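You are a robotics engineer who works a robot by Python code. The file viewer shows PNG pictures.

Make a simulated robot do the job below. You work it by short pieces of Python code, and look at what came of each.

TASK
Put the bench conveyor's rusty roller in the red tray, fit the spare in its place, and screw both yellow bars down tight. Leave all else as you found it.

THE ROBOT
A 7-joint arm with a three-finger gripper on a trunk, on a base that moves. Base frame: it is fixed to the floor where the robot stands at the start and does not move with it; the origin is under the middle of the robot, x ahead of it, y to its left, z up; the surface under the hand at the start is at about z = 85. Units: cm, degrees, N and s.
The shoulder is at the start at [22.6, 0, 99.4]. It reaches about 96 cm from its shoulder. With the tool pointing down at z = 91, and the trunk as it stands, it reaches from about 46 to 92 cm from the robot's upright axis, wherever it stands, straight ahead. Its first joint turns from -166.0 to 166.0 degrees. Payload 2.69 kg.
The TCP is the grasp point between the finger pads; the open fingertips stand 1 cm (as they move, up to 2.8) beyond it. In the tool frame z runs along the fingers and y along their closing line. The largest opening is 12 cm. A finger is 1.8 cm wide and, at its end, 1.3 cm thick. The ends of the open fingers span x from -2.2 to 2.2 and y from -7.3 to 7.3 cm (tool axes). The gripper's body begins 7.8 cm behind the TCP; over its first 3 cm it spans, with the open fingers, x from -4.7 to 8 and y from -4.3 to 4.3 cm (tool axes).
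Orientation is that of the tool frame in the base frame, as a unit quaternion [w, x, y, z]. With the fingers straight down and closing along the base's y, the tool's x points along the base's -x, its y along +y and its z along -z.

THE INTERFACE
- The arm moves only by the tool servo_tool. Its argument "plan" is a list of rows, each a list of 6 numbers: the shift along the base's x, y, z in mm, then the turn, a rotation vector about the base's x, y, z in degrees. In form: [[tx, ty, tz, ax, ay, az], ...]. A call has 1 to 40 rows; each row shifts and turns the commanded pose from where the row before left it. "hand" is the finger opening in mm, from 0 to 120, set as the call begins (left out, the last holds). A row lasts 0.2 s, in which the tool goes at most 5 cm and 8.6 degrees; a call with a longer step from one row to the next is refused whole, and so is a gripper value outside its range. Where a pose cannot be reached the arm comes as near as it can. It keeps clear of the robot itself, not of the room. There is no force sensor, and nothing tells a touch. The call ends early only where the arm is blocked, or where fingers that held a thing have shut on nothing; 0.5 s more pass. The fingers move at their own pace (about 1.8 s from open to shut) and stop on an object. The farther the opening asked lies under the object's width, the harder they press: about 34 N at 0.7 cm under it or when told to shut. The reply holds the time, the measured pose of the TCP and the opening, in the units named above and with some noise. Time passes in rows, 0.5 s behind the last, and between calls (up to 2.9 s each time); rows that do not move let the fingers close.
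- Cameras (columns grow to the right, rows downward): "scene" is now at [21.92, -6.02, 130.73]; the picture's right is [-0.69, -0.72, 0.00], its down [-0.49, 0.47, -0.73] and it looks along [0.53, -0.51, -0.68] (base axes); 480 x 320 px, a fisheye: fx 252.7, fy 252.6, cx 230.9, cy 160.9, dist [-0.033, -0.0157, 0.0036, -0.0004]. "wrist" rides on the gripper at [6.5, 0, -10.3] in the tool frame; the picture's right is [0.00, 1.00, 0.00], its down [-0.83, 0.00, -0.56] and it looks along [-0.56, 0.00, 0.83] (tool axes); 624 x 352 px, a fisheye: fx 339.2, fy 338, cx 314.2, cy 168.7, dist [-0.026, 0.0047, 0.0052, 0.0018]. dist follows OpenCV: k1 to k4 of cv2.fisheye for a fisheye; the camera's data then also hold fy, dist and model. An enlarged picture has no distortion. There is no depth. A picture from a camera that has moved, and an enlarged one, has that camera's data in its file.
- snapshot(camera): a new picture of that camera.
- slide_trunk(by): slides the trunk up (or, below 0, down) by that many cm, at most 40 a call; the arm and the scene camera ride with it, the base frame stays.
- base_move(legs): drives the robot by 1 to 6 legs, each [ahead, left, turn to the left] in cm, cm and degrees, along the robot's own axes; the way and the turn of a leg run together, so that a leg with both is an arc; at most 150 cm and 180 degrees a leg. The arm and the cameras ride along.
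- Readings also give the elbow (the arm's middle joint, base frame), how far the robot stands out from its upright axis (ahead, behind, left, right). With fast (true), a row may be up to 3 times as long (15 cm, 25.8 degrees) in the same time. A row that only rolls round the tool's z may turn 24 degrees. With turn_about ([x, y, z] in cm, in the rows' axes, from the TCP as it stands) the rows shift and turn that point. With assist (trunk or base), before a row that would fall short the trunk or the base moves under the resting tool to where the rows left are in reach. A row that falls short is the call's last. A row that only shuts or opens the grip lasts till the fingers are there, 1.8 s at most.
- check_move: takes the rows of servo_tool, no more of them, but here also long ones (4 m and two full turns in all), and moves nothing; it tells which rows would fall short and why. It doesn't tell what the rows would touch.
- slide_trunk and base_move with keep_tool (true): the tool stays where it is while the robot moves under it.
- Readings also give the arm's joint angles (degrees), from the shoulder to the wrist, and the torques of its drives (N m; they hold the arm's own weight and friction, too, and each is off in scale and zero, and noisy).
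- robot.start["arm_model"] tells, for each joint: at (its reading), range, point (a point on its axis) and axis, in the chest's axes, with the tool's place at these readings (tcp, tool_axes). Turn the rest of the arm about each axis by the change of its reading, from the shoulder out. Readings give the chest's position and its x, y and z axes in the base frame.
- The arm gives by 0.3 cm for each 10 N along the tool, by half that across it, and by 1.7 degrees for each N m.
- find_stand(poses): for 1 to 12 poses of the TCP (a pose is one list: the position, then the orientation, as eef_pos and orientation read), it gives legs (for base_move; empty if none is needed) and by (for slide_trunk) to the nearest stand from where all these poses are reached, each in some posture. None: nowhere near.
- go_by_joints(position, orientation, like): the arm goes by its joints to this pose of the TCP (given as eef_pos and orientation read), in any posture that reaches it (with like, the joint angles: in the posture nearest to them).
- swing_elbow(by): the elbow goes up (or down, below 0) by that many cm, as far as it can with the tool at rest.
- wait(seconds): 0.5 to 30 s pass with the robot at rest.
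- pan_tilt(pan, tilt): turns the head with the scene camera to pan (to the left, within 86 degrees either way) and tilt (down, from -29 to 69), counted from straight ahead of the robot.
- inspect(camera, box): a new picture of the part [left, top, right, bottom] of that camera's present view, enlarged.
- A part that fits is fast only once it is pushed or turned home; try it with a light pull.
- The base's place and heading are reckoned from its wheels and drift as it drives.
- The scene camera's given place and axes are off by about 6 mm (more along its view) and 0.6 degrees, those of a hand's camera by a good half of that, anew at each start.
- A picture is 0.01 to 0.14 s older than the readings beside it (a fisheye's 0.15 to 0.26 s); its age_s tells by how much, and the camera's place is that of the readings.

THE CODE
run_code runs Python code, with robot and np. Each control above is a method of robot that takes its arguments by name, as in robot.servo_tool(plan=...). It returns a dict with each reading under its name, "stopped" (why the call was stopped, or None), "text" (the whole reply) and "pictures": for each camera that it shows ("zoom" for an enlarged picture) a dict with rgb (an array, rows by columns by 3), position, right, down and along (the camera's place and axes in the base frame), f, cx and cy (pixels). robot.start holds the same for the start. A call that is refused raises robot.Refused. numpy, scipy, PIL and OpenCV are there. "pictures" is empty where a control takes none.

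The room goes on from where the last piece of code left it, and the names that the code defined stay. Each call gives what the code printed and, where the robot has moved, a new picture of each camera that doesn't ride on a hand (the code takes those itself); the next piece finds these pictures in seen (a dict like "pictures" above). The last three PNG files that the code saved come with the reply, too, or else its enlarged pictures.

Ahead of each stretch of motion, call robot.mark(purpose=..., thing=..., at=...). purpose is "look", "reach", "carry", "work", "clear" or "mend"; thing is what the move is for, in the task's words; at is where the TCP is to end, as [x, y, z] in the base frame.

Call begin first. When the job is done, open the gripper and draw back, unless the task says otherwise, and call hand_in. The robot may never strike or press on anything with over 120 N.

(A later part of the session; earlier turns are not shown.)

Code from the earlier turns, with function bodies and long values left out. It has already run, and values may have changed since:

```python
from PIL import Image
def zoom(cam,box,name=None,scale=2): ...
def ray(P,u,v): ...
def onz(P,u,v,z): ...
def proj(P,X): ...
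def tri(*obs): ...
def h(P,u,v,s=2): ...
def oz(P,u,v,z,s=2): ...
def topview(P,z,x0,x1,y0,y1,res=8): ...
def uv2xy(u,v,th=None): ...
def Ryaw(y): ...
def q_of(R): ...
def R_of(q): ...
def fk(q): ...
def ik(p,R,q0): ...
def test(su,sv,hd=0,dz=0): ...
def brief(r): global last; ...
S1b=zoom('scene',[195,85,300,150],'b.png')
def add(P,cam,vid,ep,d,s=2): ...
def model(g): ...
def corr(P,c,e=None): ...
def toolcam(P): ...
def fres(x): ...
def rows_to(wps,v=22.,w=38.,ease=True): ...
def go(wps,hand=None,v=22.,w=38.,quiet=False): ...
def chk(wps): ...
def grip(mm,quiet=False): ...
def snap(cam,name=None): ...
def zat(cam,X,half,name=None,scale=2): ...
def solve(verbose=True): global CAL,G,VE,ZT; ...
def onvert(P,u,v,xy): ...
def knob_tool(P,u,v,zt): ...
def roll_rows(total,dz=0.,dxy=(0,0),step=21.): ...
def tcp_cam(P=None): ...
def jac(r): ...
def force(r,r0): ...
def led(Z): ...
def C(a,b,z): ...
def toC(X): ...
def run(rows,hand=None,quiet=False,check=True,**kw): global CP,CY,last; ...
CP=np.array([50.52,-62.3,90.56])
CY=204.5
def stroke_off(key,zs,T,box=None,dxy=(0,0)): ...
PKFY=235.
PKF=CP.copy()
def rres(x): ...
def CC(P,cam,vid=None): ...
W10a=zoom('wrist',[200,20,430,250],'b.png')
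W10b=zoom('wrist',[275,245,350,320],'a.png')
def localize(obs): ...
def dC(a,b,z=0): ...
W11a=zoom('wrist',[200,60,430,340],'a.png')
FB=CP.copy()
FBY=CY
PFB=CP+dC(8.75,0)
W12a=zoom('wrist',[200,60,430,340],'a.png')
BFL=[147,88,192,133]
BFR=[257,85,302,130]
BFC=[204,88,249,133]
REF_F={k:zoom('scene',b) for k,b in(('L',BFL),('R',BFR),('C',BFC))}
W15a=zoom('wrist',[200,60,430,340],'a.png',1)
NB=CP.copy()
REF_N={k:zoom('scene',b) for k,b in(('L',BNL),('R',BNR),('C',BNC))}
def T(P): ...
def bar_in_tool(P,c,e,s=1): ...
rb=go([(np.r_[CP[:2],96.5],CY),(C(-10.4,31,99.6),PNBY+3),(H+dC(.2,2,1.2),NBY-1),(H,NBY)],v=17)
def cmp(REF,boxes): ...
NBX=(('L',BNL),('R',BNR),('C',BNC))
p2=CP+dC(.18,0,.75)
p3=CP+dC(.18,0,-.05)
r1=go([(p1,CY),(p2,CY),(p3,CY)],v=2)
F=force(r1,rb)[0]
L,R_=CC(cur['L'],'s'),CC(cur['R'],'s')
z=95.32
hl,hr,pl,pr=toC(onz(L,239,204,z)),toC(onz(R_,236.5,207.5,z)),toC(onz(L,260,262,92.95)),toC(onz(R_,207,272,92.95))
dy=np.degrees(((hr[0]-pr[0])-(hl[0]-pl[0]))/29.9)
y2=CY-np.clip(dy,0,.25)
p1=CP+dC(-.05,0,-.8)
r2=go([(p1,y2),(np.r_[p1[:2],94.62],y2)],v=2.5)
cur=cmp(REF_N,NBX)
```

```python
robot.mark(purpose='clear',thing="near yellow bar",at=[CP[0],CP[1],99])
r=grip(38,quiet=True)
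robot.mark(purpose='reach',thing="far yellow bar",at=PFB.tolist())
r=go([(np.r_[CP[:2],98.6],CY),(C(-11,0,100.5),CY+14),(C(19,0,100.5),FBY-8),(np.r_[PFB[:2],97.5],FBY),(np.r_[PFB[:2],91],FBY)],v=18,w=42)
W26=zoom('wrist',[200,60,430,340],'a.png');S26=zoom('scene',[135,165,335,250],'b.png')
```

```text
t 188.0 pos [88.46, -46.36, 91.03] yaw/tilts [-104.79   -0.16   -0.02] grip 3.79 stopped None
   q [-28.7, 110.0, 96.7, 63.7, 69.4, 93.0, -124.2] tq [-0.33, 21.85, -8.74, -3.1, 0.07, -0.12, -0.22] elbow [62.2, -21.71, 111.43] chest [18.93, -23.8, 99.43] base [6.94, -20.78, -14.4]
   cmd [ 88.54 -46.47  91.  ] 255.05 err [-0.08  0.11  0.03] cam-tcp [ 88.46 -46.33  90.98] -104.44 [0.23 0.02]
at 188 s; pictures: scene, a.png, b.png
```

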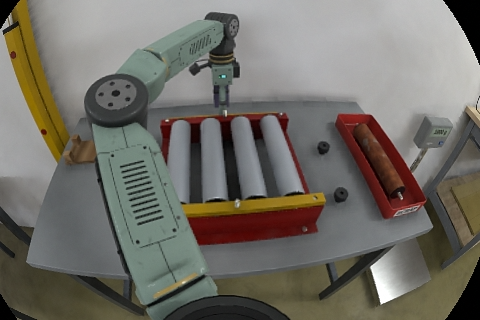

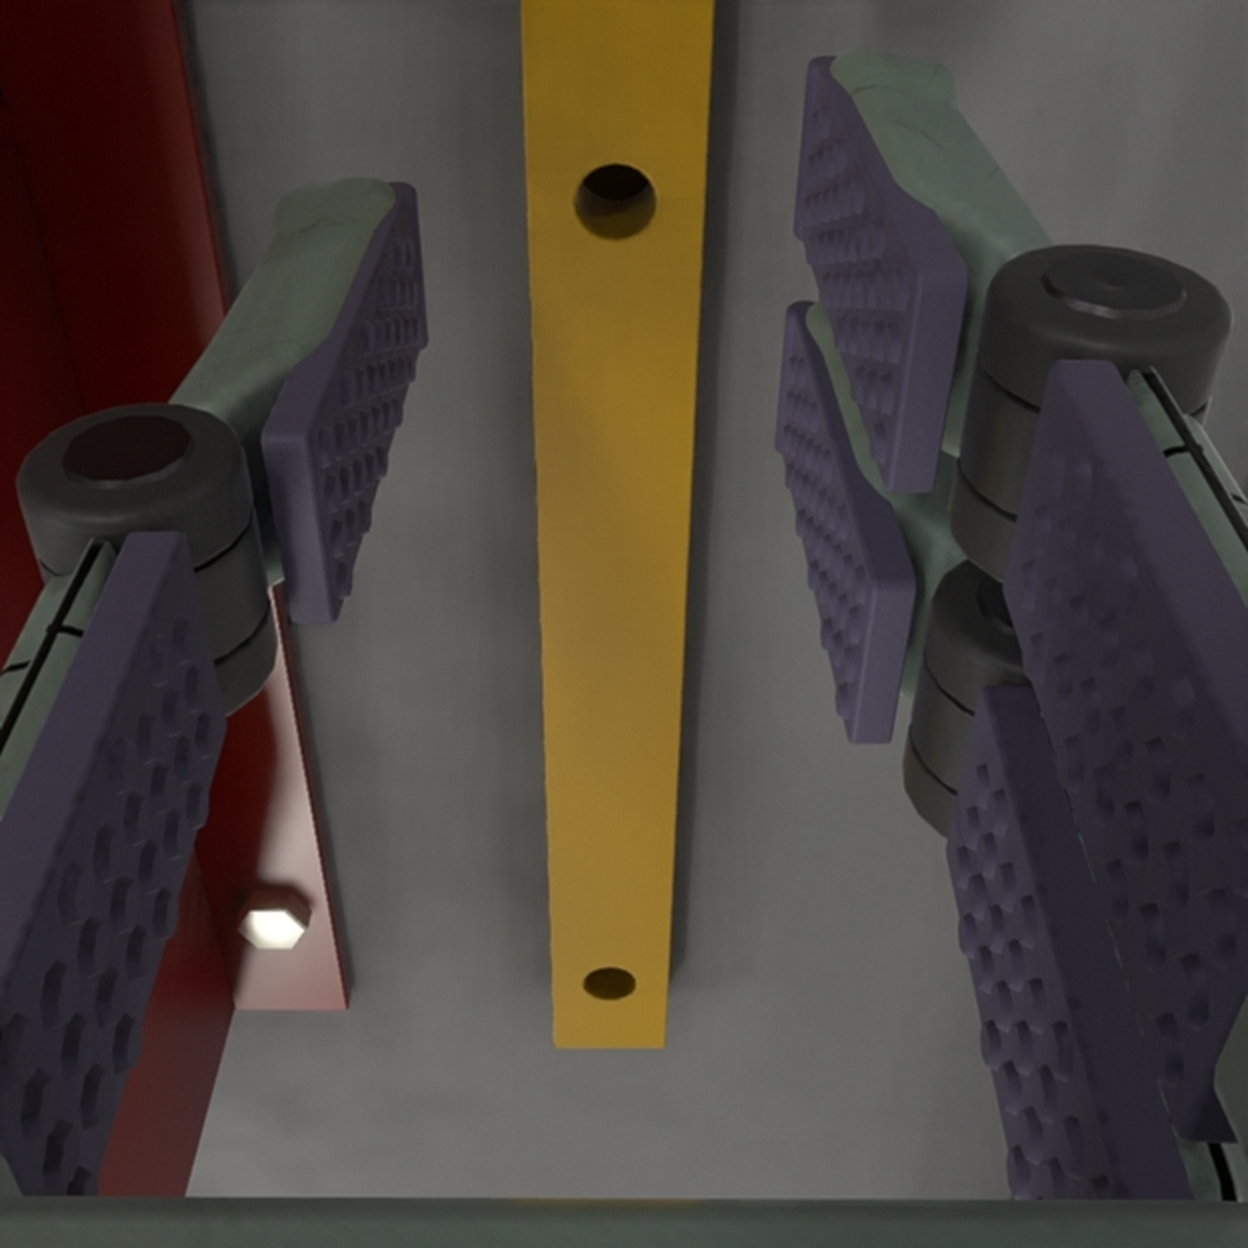

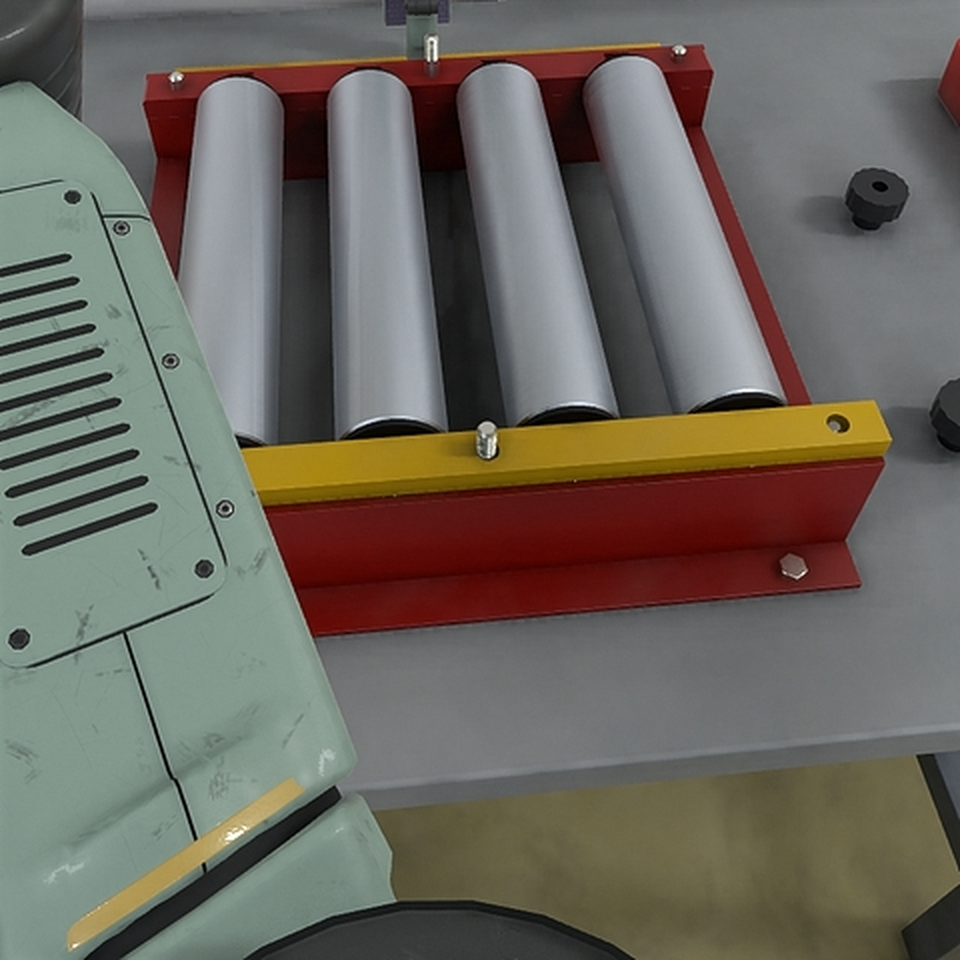

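```python
c,e_=bar_in_tool(W26,(615,202),(609,983),2);c0,e0=bar_in_tool(W12a,(605,316),(605.5,1150),2);print(c,e_,c0,e0)
d=Ryaw(CY).apply(c-c0);print(d)
tg=CP+np.clip(d*.7,-.12,.12);tg[2]=87.74
ra=go([(tg,CY-.15)],v=8,quiet=True)
r=grip(10);print(force(r,ra))
assert abs(r['grip_width']-2.12)<.15
robot.mark(purpose='carry',thing="far yellow bar",at=FB.tolist())
H=REF_F['cmd'].copy();H[2]=97.9
rb=go([(np.r_[CP[:2],96],CY),(H+dC(7,0,1.5),CY),(H+dC(1,0,1.7),CY),(H+dC(0,0,1.),CY),(H,CY)],v=11)
FBX=(('L',BFL),('R',BFR),('C',BFC));cur=cmp(REF_F,FBX)
Wh=zoom('wrist',[230,0,400,170],'c.png')
```

```text
[-0.1   0.04  4.77] [-15.04  -0.08   4.77] [ 0.02 -0.04  1.65] [-14.92  -0.11   1.65]
[ 0.0463388  -0.13657495 -3.12      ]
t 190.3 pos [88.53, -46.31, 87.7] yaw/tilts [-104.79   -0.07   -0.09] grip 2.13 stopped None
   q [-29.3, 107.8, 97.9, 65.8, 70.6, 90.2, -125.1] tq [0.38, 21.29, -8.28, -3.0, 0.19, -0.21, -0.26] elbow [62.73, -20.69, 109.83] chest [18.92, -23.79, 99.43] base [6.94, -20.78, -14.4]
   cmd [ 88.57 -46.56  87.74] 254.9 err [-0.04  0.25 -0.04] cam-tcp [ 88.52 -46.46  87.9 ] -104.56 [ 0.1  -0.08]
(array([ 0.1, -0.1, -0.2]), array([-0.02,  0.13,  0.13,  0.21,  0.08, -0.15,  0.  ]))
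t 193.1 pos [80.02, -44.1, 97.89] yaw/tilts [-104.79   -0.16   -0.02] grip 2.13 stopped None
   q [-40.9, 115.2, 84.5, 82.8, 65.7, 97.9, -134.7] tq [0.41, 18.13, -9.65, -4.33, 0.14, -0.04, -0.2] elbow [59.3, -15.03, 115.23] chest [18.94, -23.8, 99.45] base [6.94, -20.78, -14.4]
   cmd [ 80.08 -44.23  97.9 ] 254.9 err [-0.06  0.13 -0.01] cam-tcp [ 80.02 -43.92  97.98] -104.51 [0.14 0.15]
at 193 s; pictures: scene, a.png, b.png, c.png
```

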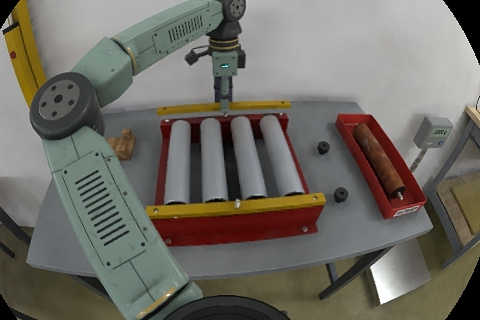

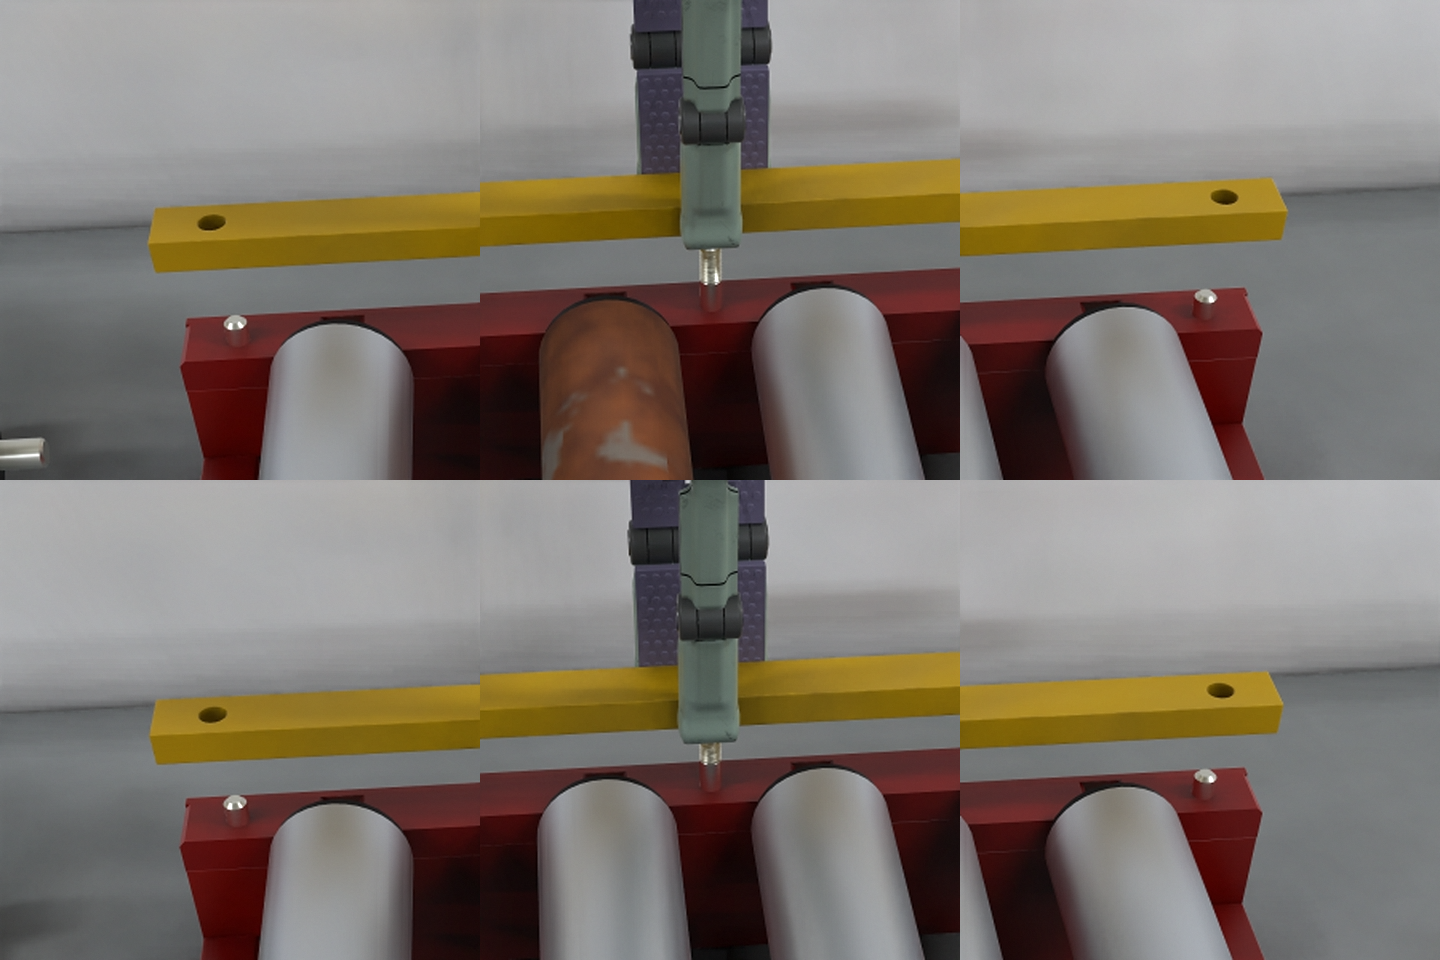

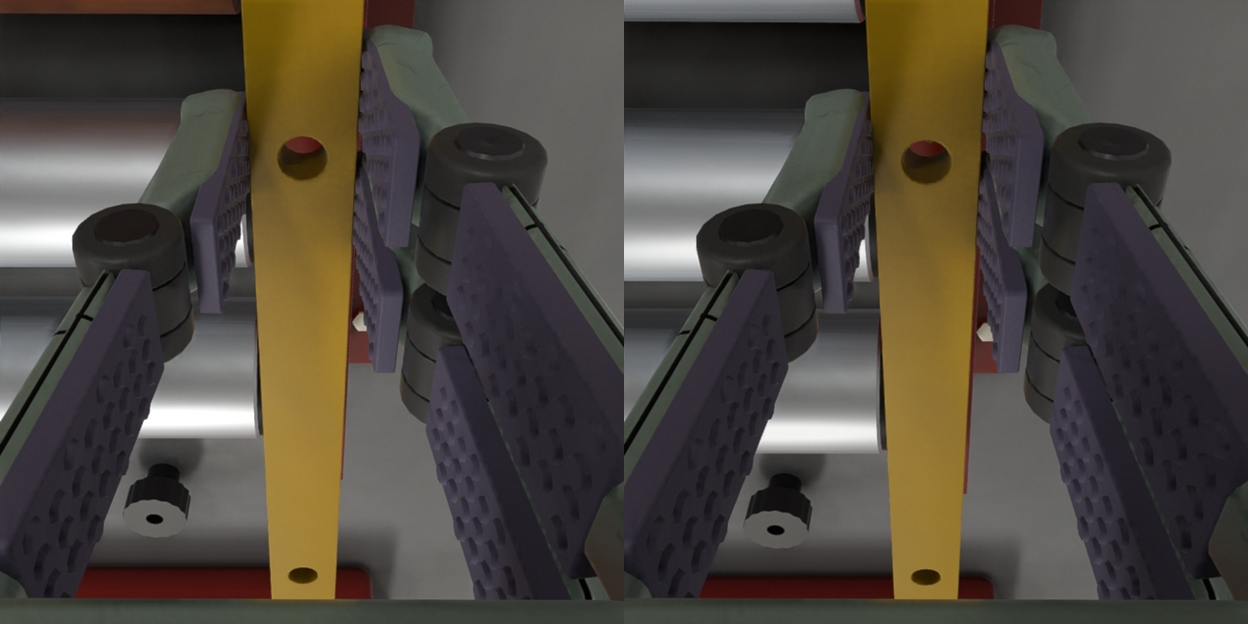

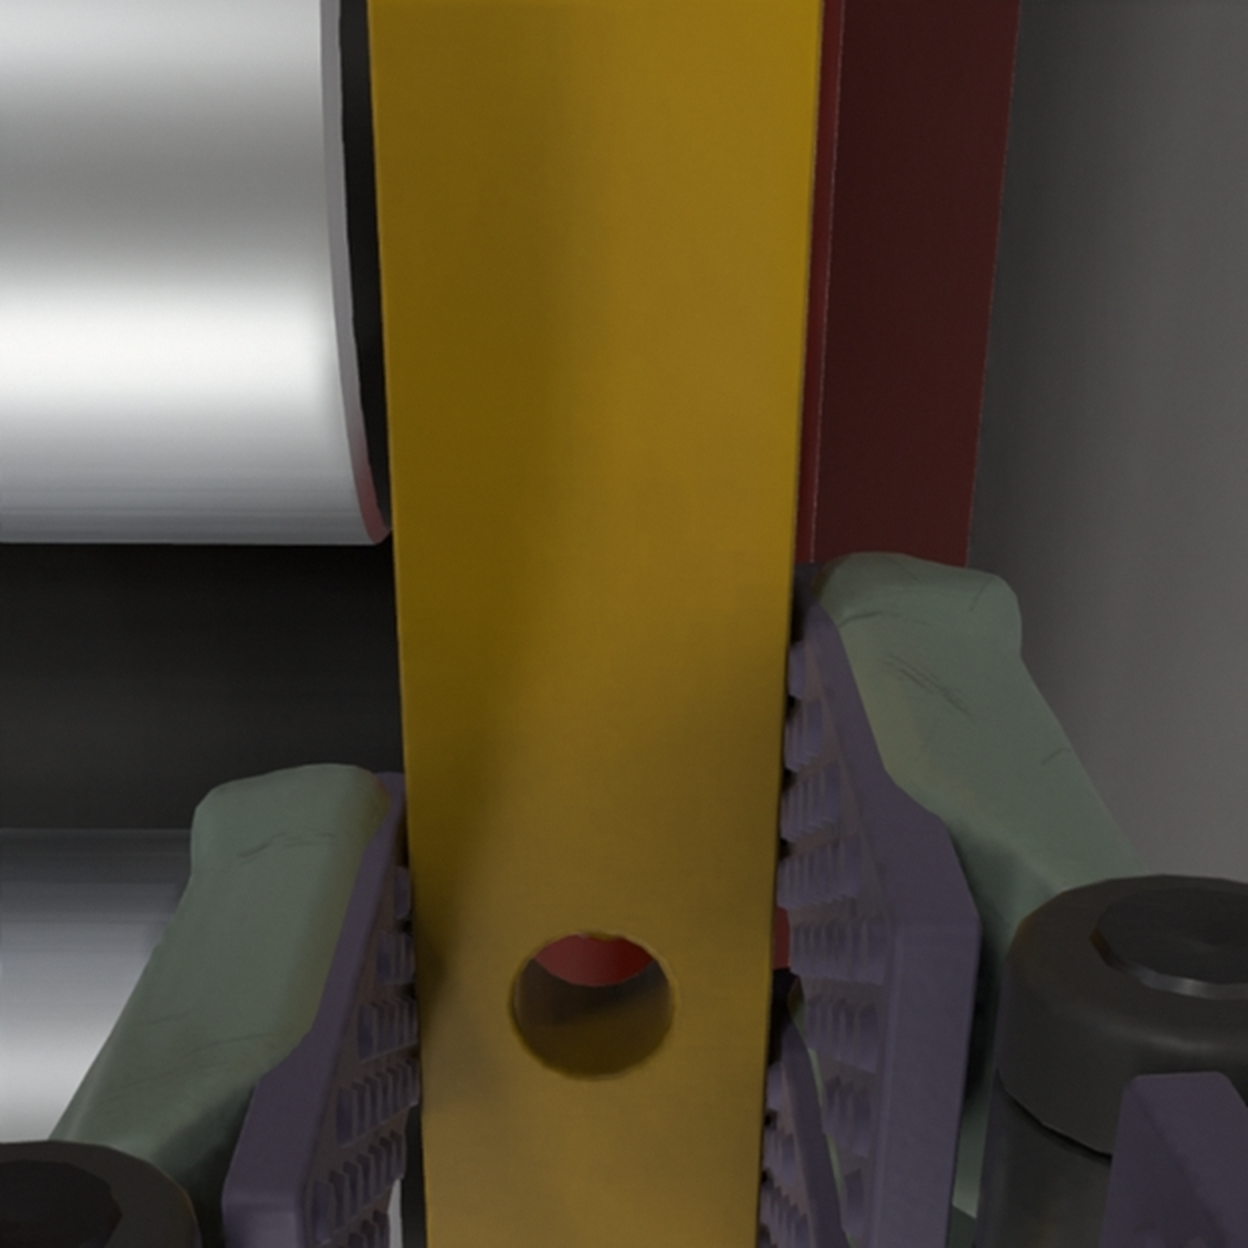

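```python
zt=97.95-91.98
print('rail edge',onz(*h(T(Wh),838,10),zt).round(2),onz(*h(T(Wh),812,550),zt).round(2),'corner',onz(T(cur['Wa']),967.5-624,493,zt).round(2))
print('hole',bar_in_tool(cur['Wa'],(926-624,161.5),(925.5-624,577)))
z10=98.48-91.98
print('ref edge',onz(*h(T(W10a),783,10),z10).round(2),onz(*h(T(W10a),735,850),z10).round(2),onz(*h(T(W10b),893,668),z10).round(2),'stud',onz(*h(T(W10a),618,526),98.48-94.82).round(2),'end hole',onz(*h(T(W10b),632,635),98.48-93.18).round(2))
L,R_=CC(cur['L'],'s'),CC(cur['R'],'s')
for z in(96.28,96.35):
    print(z,'holes',toC(onz(L,212,235,z)),toC(onz(R_,260.5,210.5,z)),'pins',toC(onz(L,234.5,319,92.95)),toC(onz(R_,245.5,292.5,92.95)))
```

```text
rail edge [4.74 1.49 5.97] [1.33 1.5  5.97] corner [-16.88   1.43   5.97]
hole (array([-0.04, -0.05,  1.61]), array([-14.98,  -0.15,   1.61]))
ref edge [3.87 1.58 6.5 ] [-5.44  1.53  6.5 ] [-16.62   1.49   6.5 ] stud [0.08 0.09 3.66] end hole [-14.69   0.03   5.3 ]
96.28 holes [13.96 15.04 96.28] [ 13.88 -15.02  96.28] pins [13.72 14.86 92.95] [ 13.7  -14.97  92.95]
96.35 holes [13.86 15.02 96.35] [ 13.77 -14.99  96.35] pins [13.72 14.86 92.95] [ 13.7  -14.97  92.95]
at 193 s; pictures: none, as the robot has not moved
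```

```python
r1=go([(CP+dC(.06,-.05,-.15),CY-.05),(CP+dC(.06,-.05,-1.05),CY-.1)],v=2);F=force(r1,rb)[0];print(F)
Wh=zoom('wrist',[270,90,350,170],'c.png',1)
if r1['eef_pos'][2]-CP[2]<.4 and F[2]>-8:
    r2=go([(np.r_[CP[:2],94.6],CY)],v=2.5);print(force(r2,rb))
cur=cmp(REF_F,FBX)
Image.fromarray(np.hstack([W11a['rgb'],cur['Wa']['rgb']])).save('b.png')
```

```text
t 194.6 pos [80.15, -44.09, 96.98] yaw/tilts [-104.79   -0.16   -0.02] grip 2.13 stopped None
   q [-41.0, 114.5, 85.2, 83.7, 66.2, 96.9, -135.1] tq [0.03, 18.7, -9.97, -3.89, 0.12, -0.07, -0.23] elbow [59.69, -15.14, 114.2] chest [18.94, -23.8, 99.45] base [6.94, -20.78, -14.4]
   cmd [ 80.13 -44.29  96.85] 254.8 err [0.02 0.2  0.13] cam-tcp [ 80.11 -44.09  96.98] -104.55 [ 0.04 -0.13]
[-1.2  0.8  1.2]
t 196.2 pos [80.29, -44.16, 94.58] yaw/tilts [-104.79   -0.07   -0.09] grip 2.13 stopped None
   q [-41.3, 113.0, 86.4, 85.5, 67.3, 95.0, -135.8] tq [0.44, 18.79, -9.72, -3.98, 0.21, -0.12, -0.28] elbow [59.82, -14.62, 113.38] chest [18.94, -23.79, 99.45] base [6.94, -20.78, -14.4]
   cmd [ 80.13 -44.29  94.6 ] 254.8 err [ 0.16  0.13 -0.02] cam-tcp [ 80.29 -44.26  94.82] -104.44 [0.17 0.05]
(array([-0.7,  0.2,  0.9]), array([ 0.02,  0.33,  0.24,  0.29,  0.19, -0.21, -0.08]))
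at 196 s; pictures: scene, c.png, a.png, b.png
```

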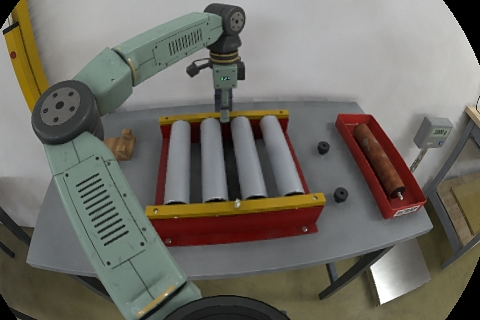

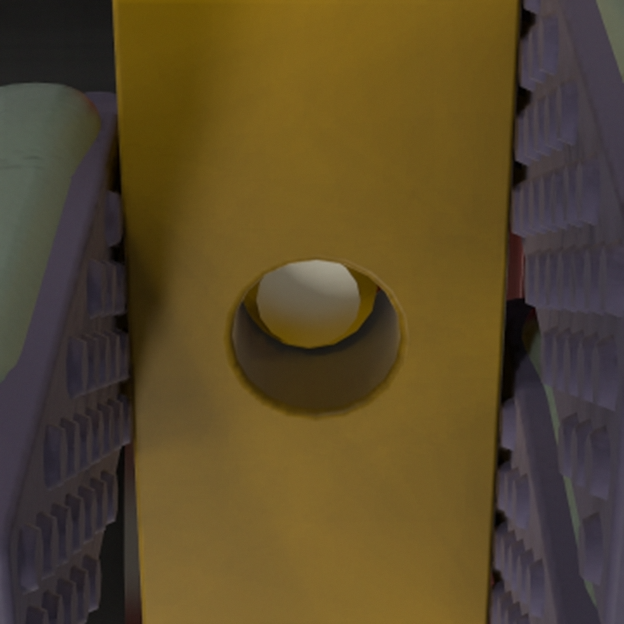

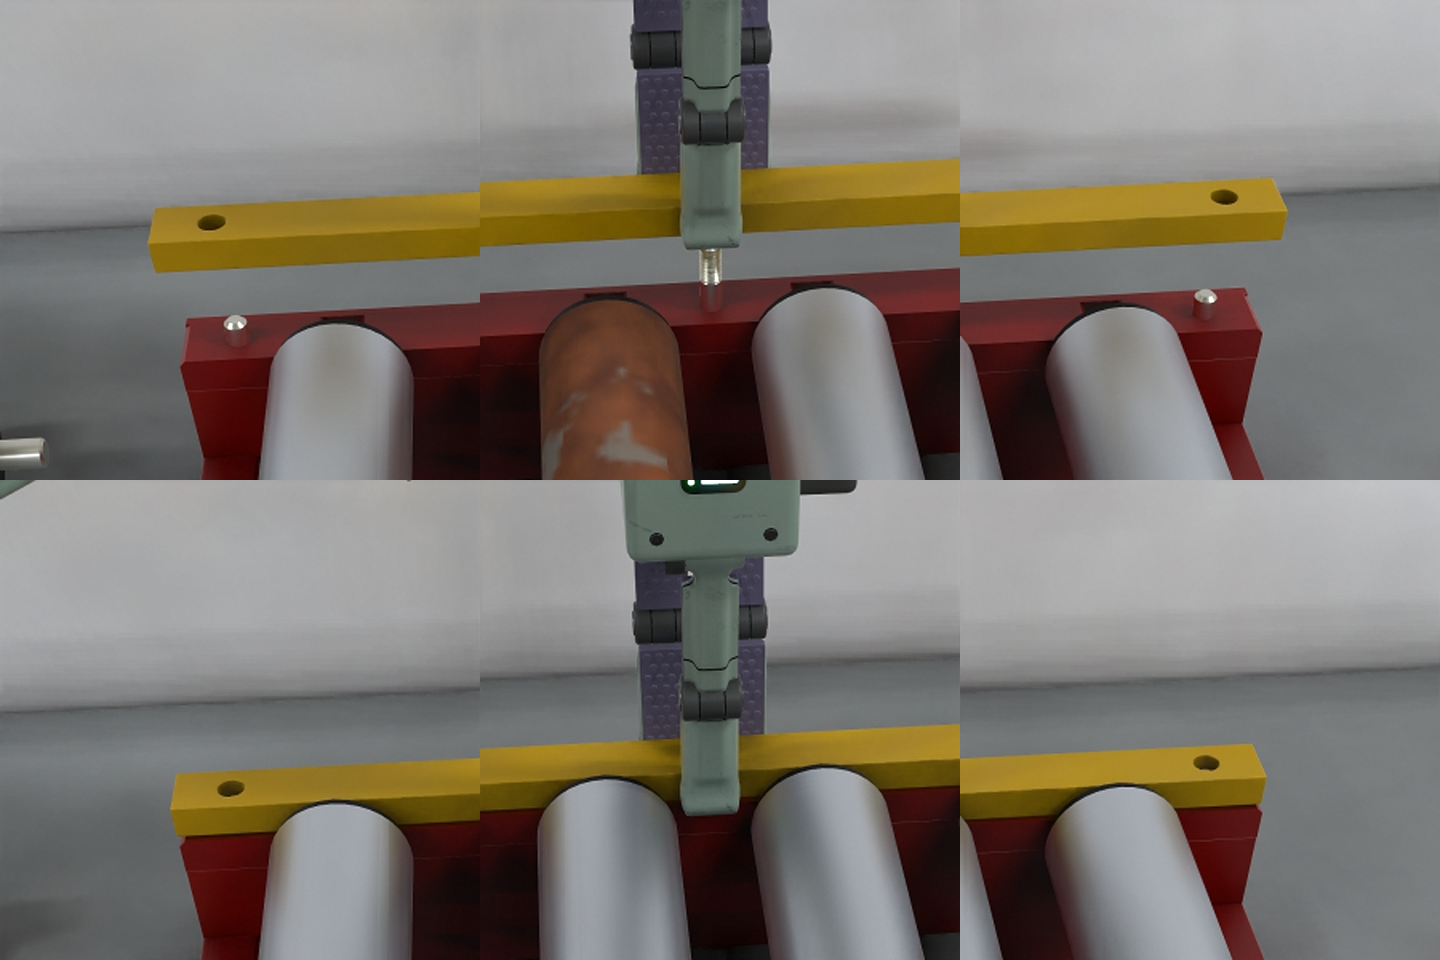

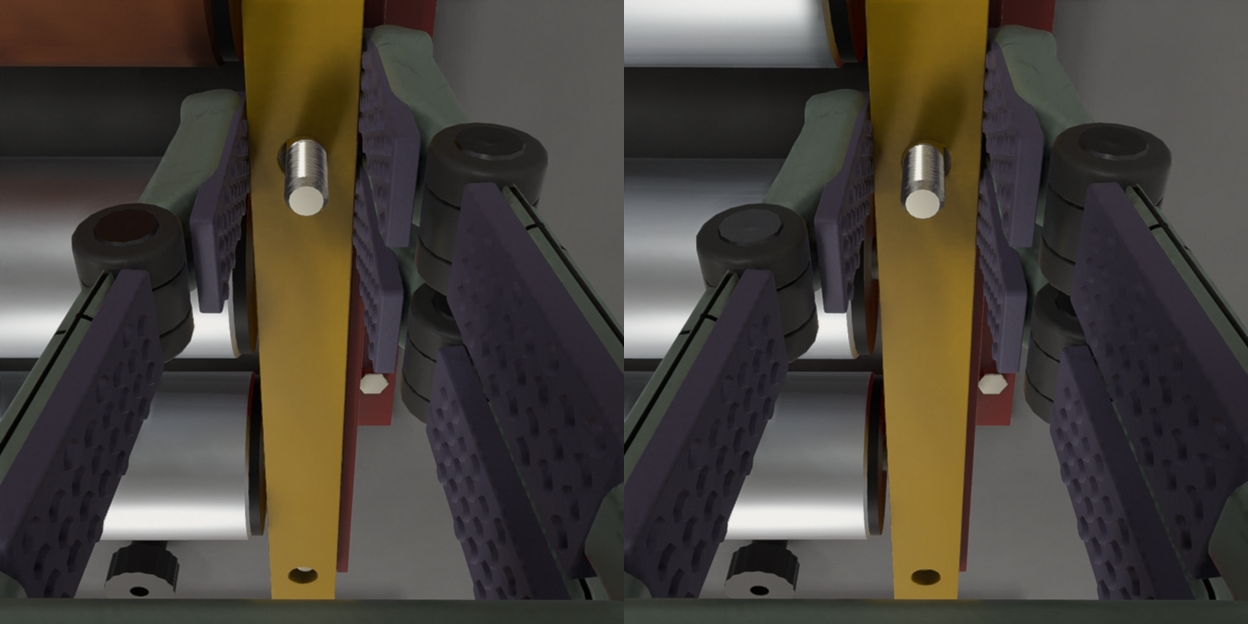

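```python
robot.mark(purpose='clear',thing="far yellow bar",at=[CP[0],CP[1],99])
r=grip(50,quiet=True)
Wq=zoom('wrist',[200,60,430,340]);Image.fromarray(np.hstack([W11a['rgb'],Wq['rgb']])).save('b.png')
robot.mark(purpose='reach',thing="far yellow bar's knob",at=PKF.tolist())
r=go([(np.r_[CP[:2],98.6],CY),(C(13.2,-2.5,100),CY),(C(7,-22,100),242),(np.r_[PKF[:2],96.5],PKFY),(np.r_[PKF[:2],91.5],PKFY)],v=18)
W27=zoom('wrist',[230,60,410,240],'a.png');S27=zoom('scene',[195,85,300,150]);Image.fromarray(np.hstack([S1b['rgb'],S27['rgb']])).resize((1440,720),Image.LANCZOS).save('c.png')
```

```text
t 200.3 pos [65.89, -67.36, 91.43] yaw/tilts [-124.56   -0.1     0.31] grip 5.02 stopped None
   q [-11.6, 109.9, 88.0, 85.5, 70.4, 93.6, -144.8] tq [0.18, 18.28, -9.56, -2.96, 0.19, -0.14, -0.28] elbow [62.24, -31.48, 111.98] chest [18.93, -23.79, 99.41] base [6.94, -20.78, -14.4]
   cmd [ 65.81 -67.32  91.5 ] 235.0 err [ 0.08 -0.04 -0.07] cam-tcp [ 65.88 -67.38  91.54] -124.33 [0.11 0.21]
at 200 s; pictures: scene, b.png, a.png, c.png
```

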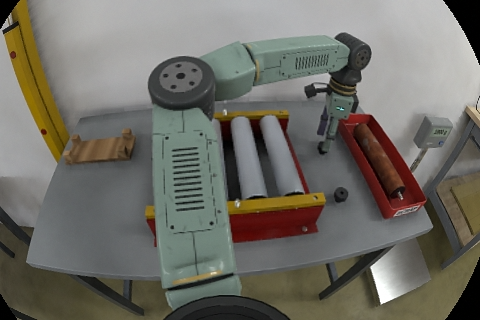

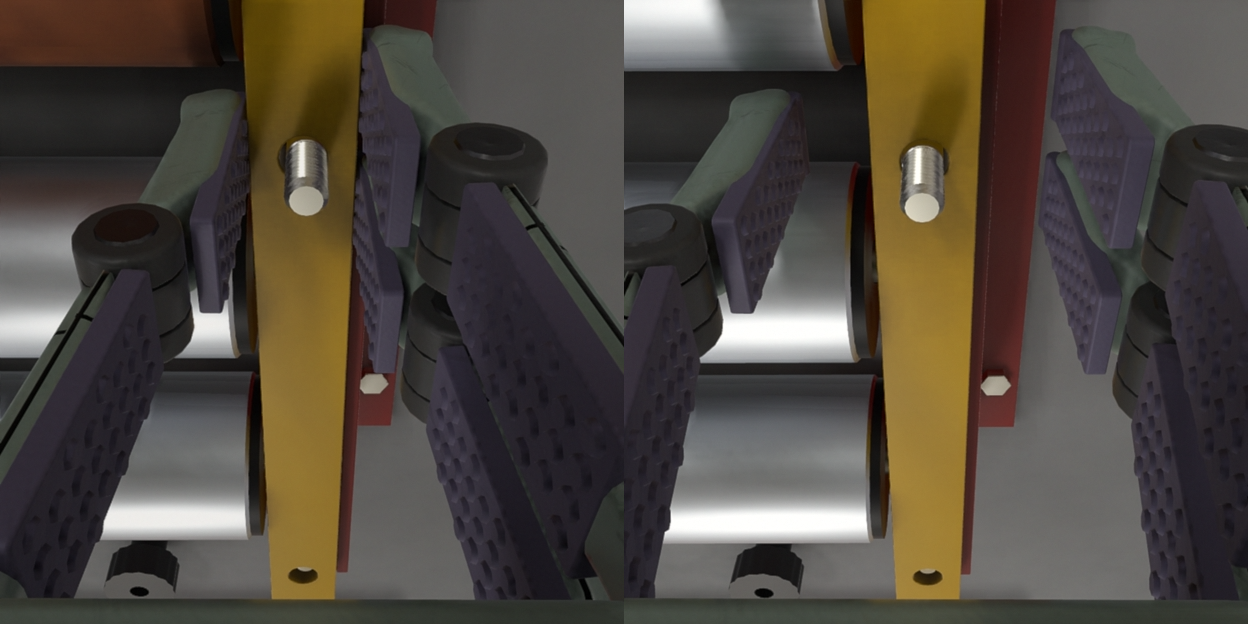

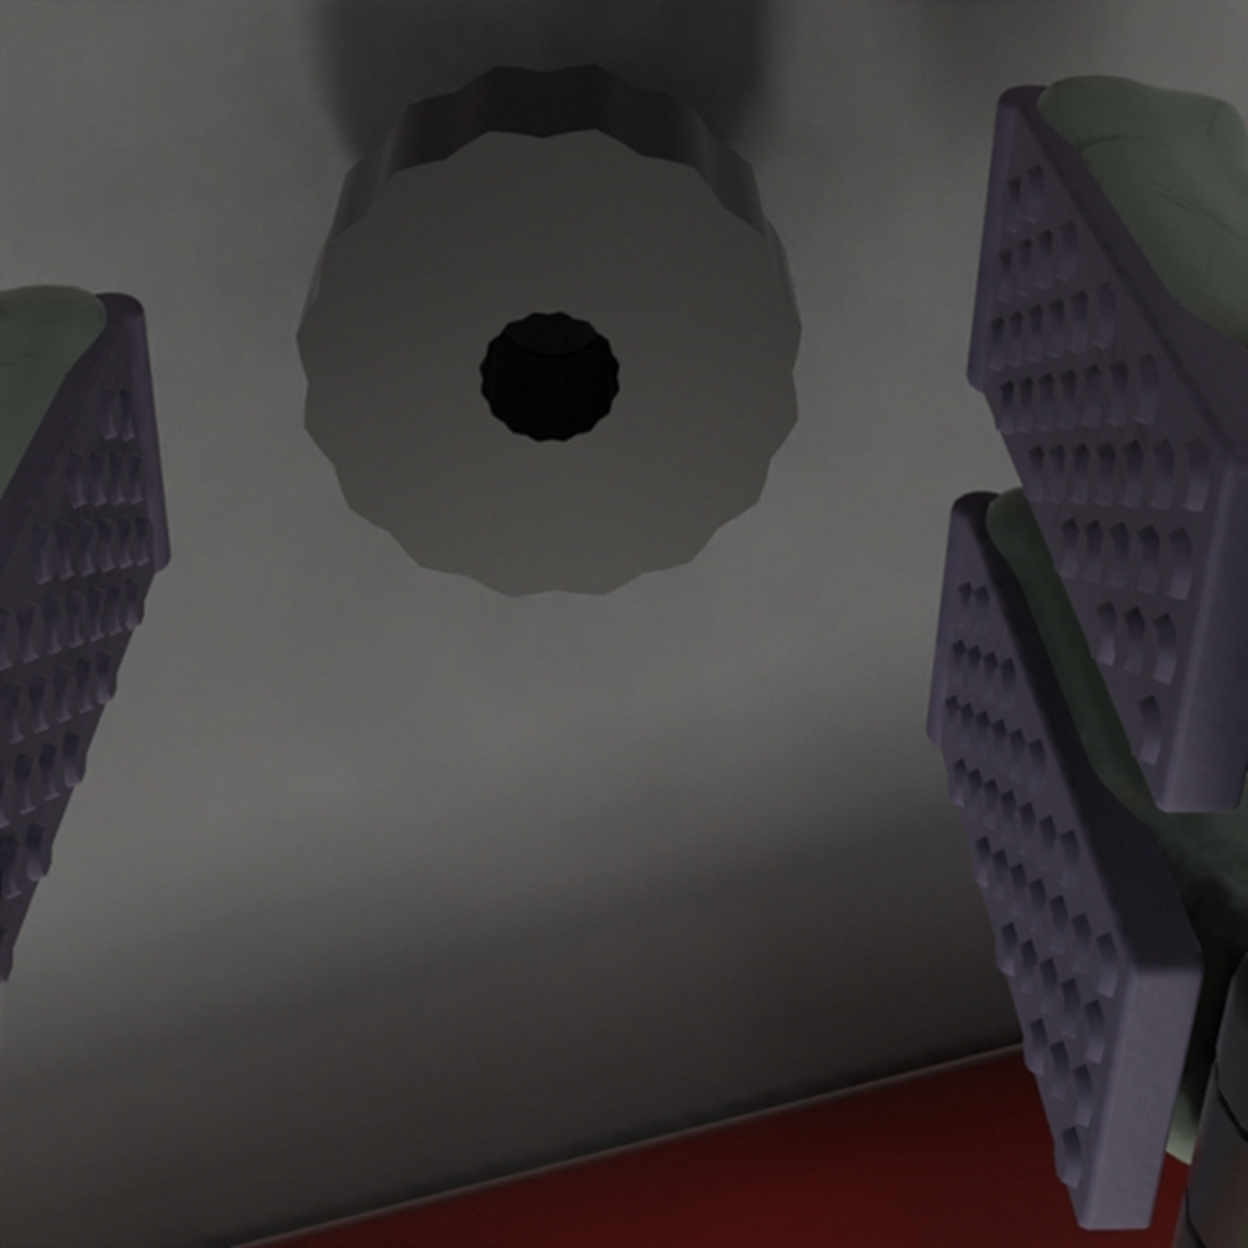

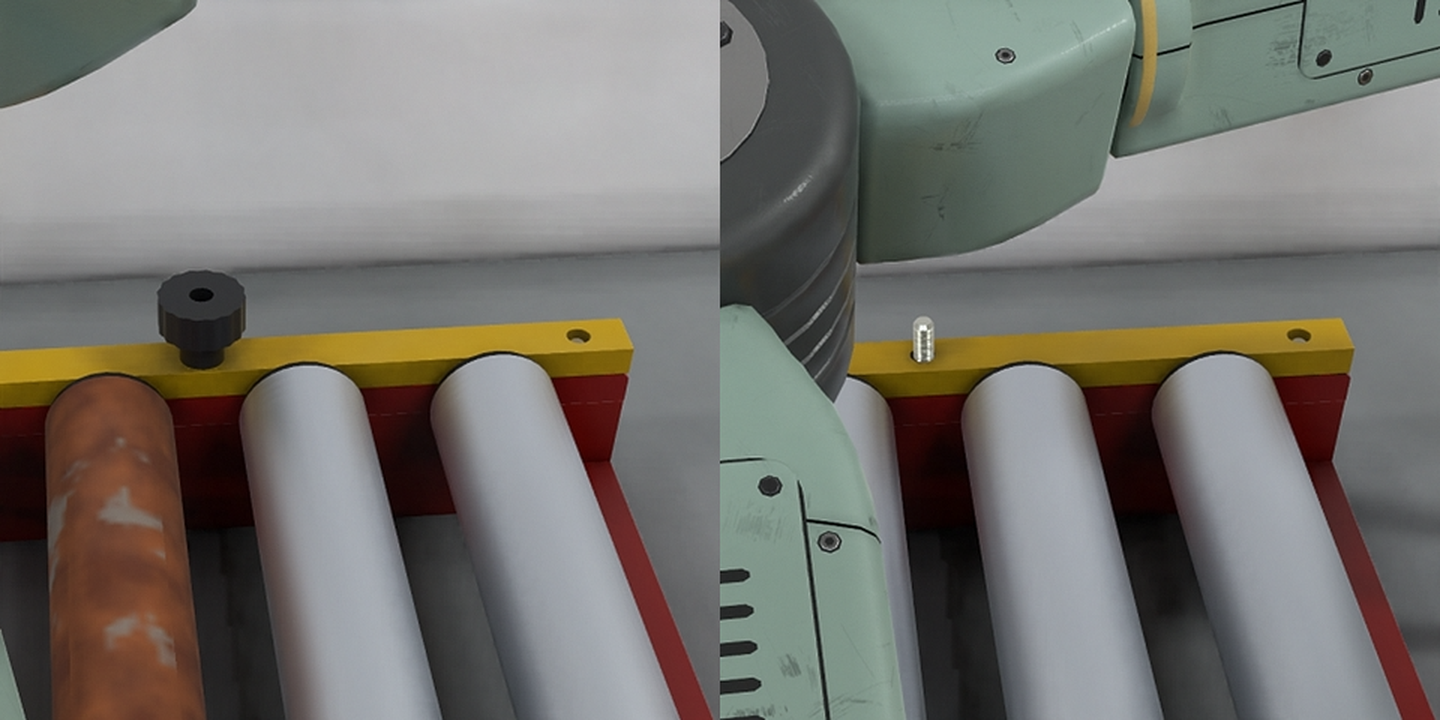

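```python
from scipy.optimize import brentq
def knob_in_tool(P,p,q,s=2):
    Q=T(P);z=brentq(lambda z:np.linalg.norm(onz(*h(Q,*p,s),z)-onz(*h(Q,*q,s),z))-3.39,-2,10)
    return ((onz(*h(Q,*p,s),z)+onz(*h(Q,*q,s),z))/2).round(2)
k=(knob_in_tool(W27,(296,338),(798,418))+knob_in_tool(W27,(304,425),(802,329)))/2;print(k)
d=Ryaw(CY).apply(k-[0,0,1.28]);print(d)
tg=CP+d;tg[2]=np.clip(tg[2],88.75,89.0)
ra=go([(tg,CY)],v=8,quiet=True)
r=grip(24)
assert abs(r['grip_width']-3.32)<.15
W28=zoom('wrist',[230,60,410,240],'a.png')
FS=np.array([80.07,-44.28,99.3])
robot.mark(purpose='carry',thing="far yellow bar's knob",at=[80.05,-44.25,97.7])
rb=go([(np.r_[CP[:2],97.5],240),(C(7,-22,101),250),(C(13.4,-1.5,101.2),283),(FS+[0,0,1.1],287),(FS,287)],v=15)
W29=zoom('wrist',[130,0,490,340],'b.png');S29=zoom('scene',[203,85,246,128],'c.png')
```

```text
[-0.035 -0.11   3.68 ]
[-0.1101819   0.03442309 -2.4       ]
t 202.9 pos [65.67, -67.24, 88.92] yaw/tilts [-124.56   -0.1     0.31] grip 3.29 stopped None
   q [-12.1, 108.3, 89.6, 87.7, 71.8, 91.4, -145.8] tq [0.34, 18.53, -9.93, -3.02, 0.12, -0.03, -0.23] elbow [62.39, -31.5, 110.69] chest [18.93, -23.79, 99.41] base [6.94, -20.78, -14.4]
   cmd [ 65.7  -67.28  89.  ] 235.0 err [-0.03  0.04 -0.08] cam-tcp [ 65.61 -67.27  88.98] -124.49 [0.19 0.27]
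t 206.2 pos [79.97, -44.24, 99.5] yaw/tilts [-72.75  -0.16   0.02] grip 3.29 stopped None
   q [-40.3, 116.9, 84.5, 81.2, 64.2, 98.9, -166.0] tq [-0.1, 17.5, -9.05, -3.8, 0.19, -0.1, -0.21] elbow [58.85, -15.38, 115.82] chest [18.81, -23.83, 99.42] base [6.94, -20.78, -14.4]
   cmd [ 80.07 -44.28  99.3 ] 287.0 err [-0.1   0.04  0.2 ] cam-tcp [ 79.89 -44.24  99.45] -72.62 [0.13 0.19]
at 206 s; pictures: scene, a.png, b.png, c.png
```

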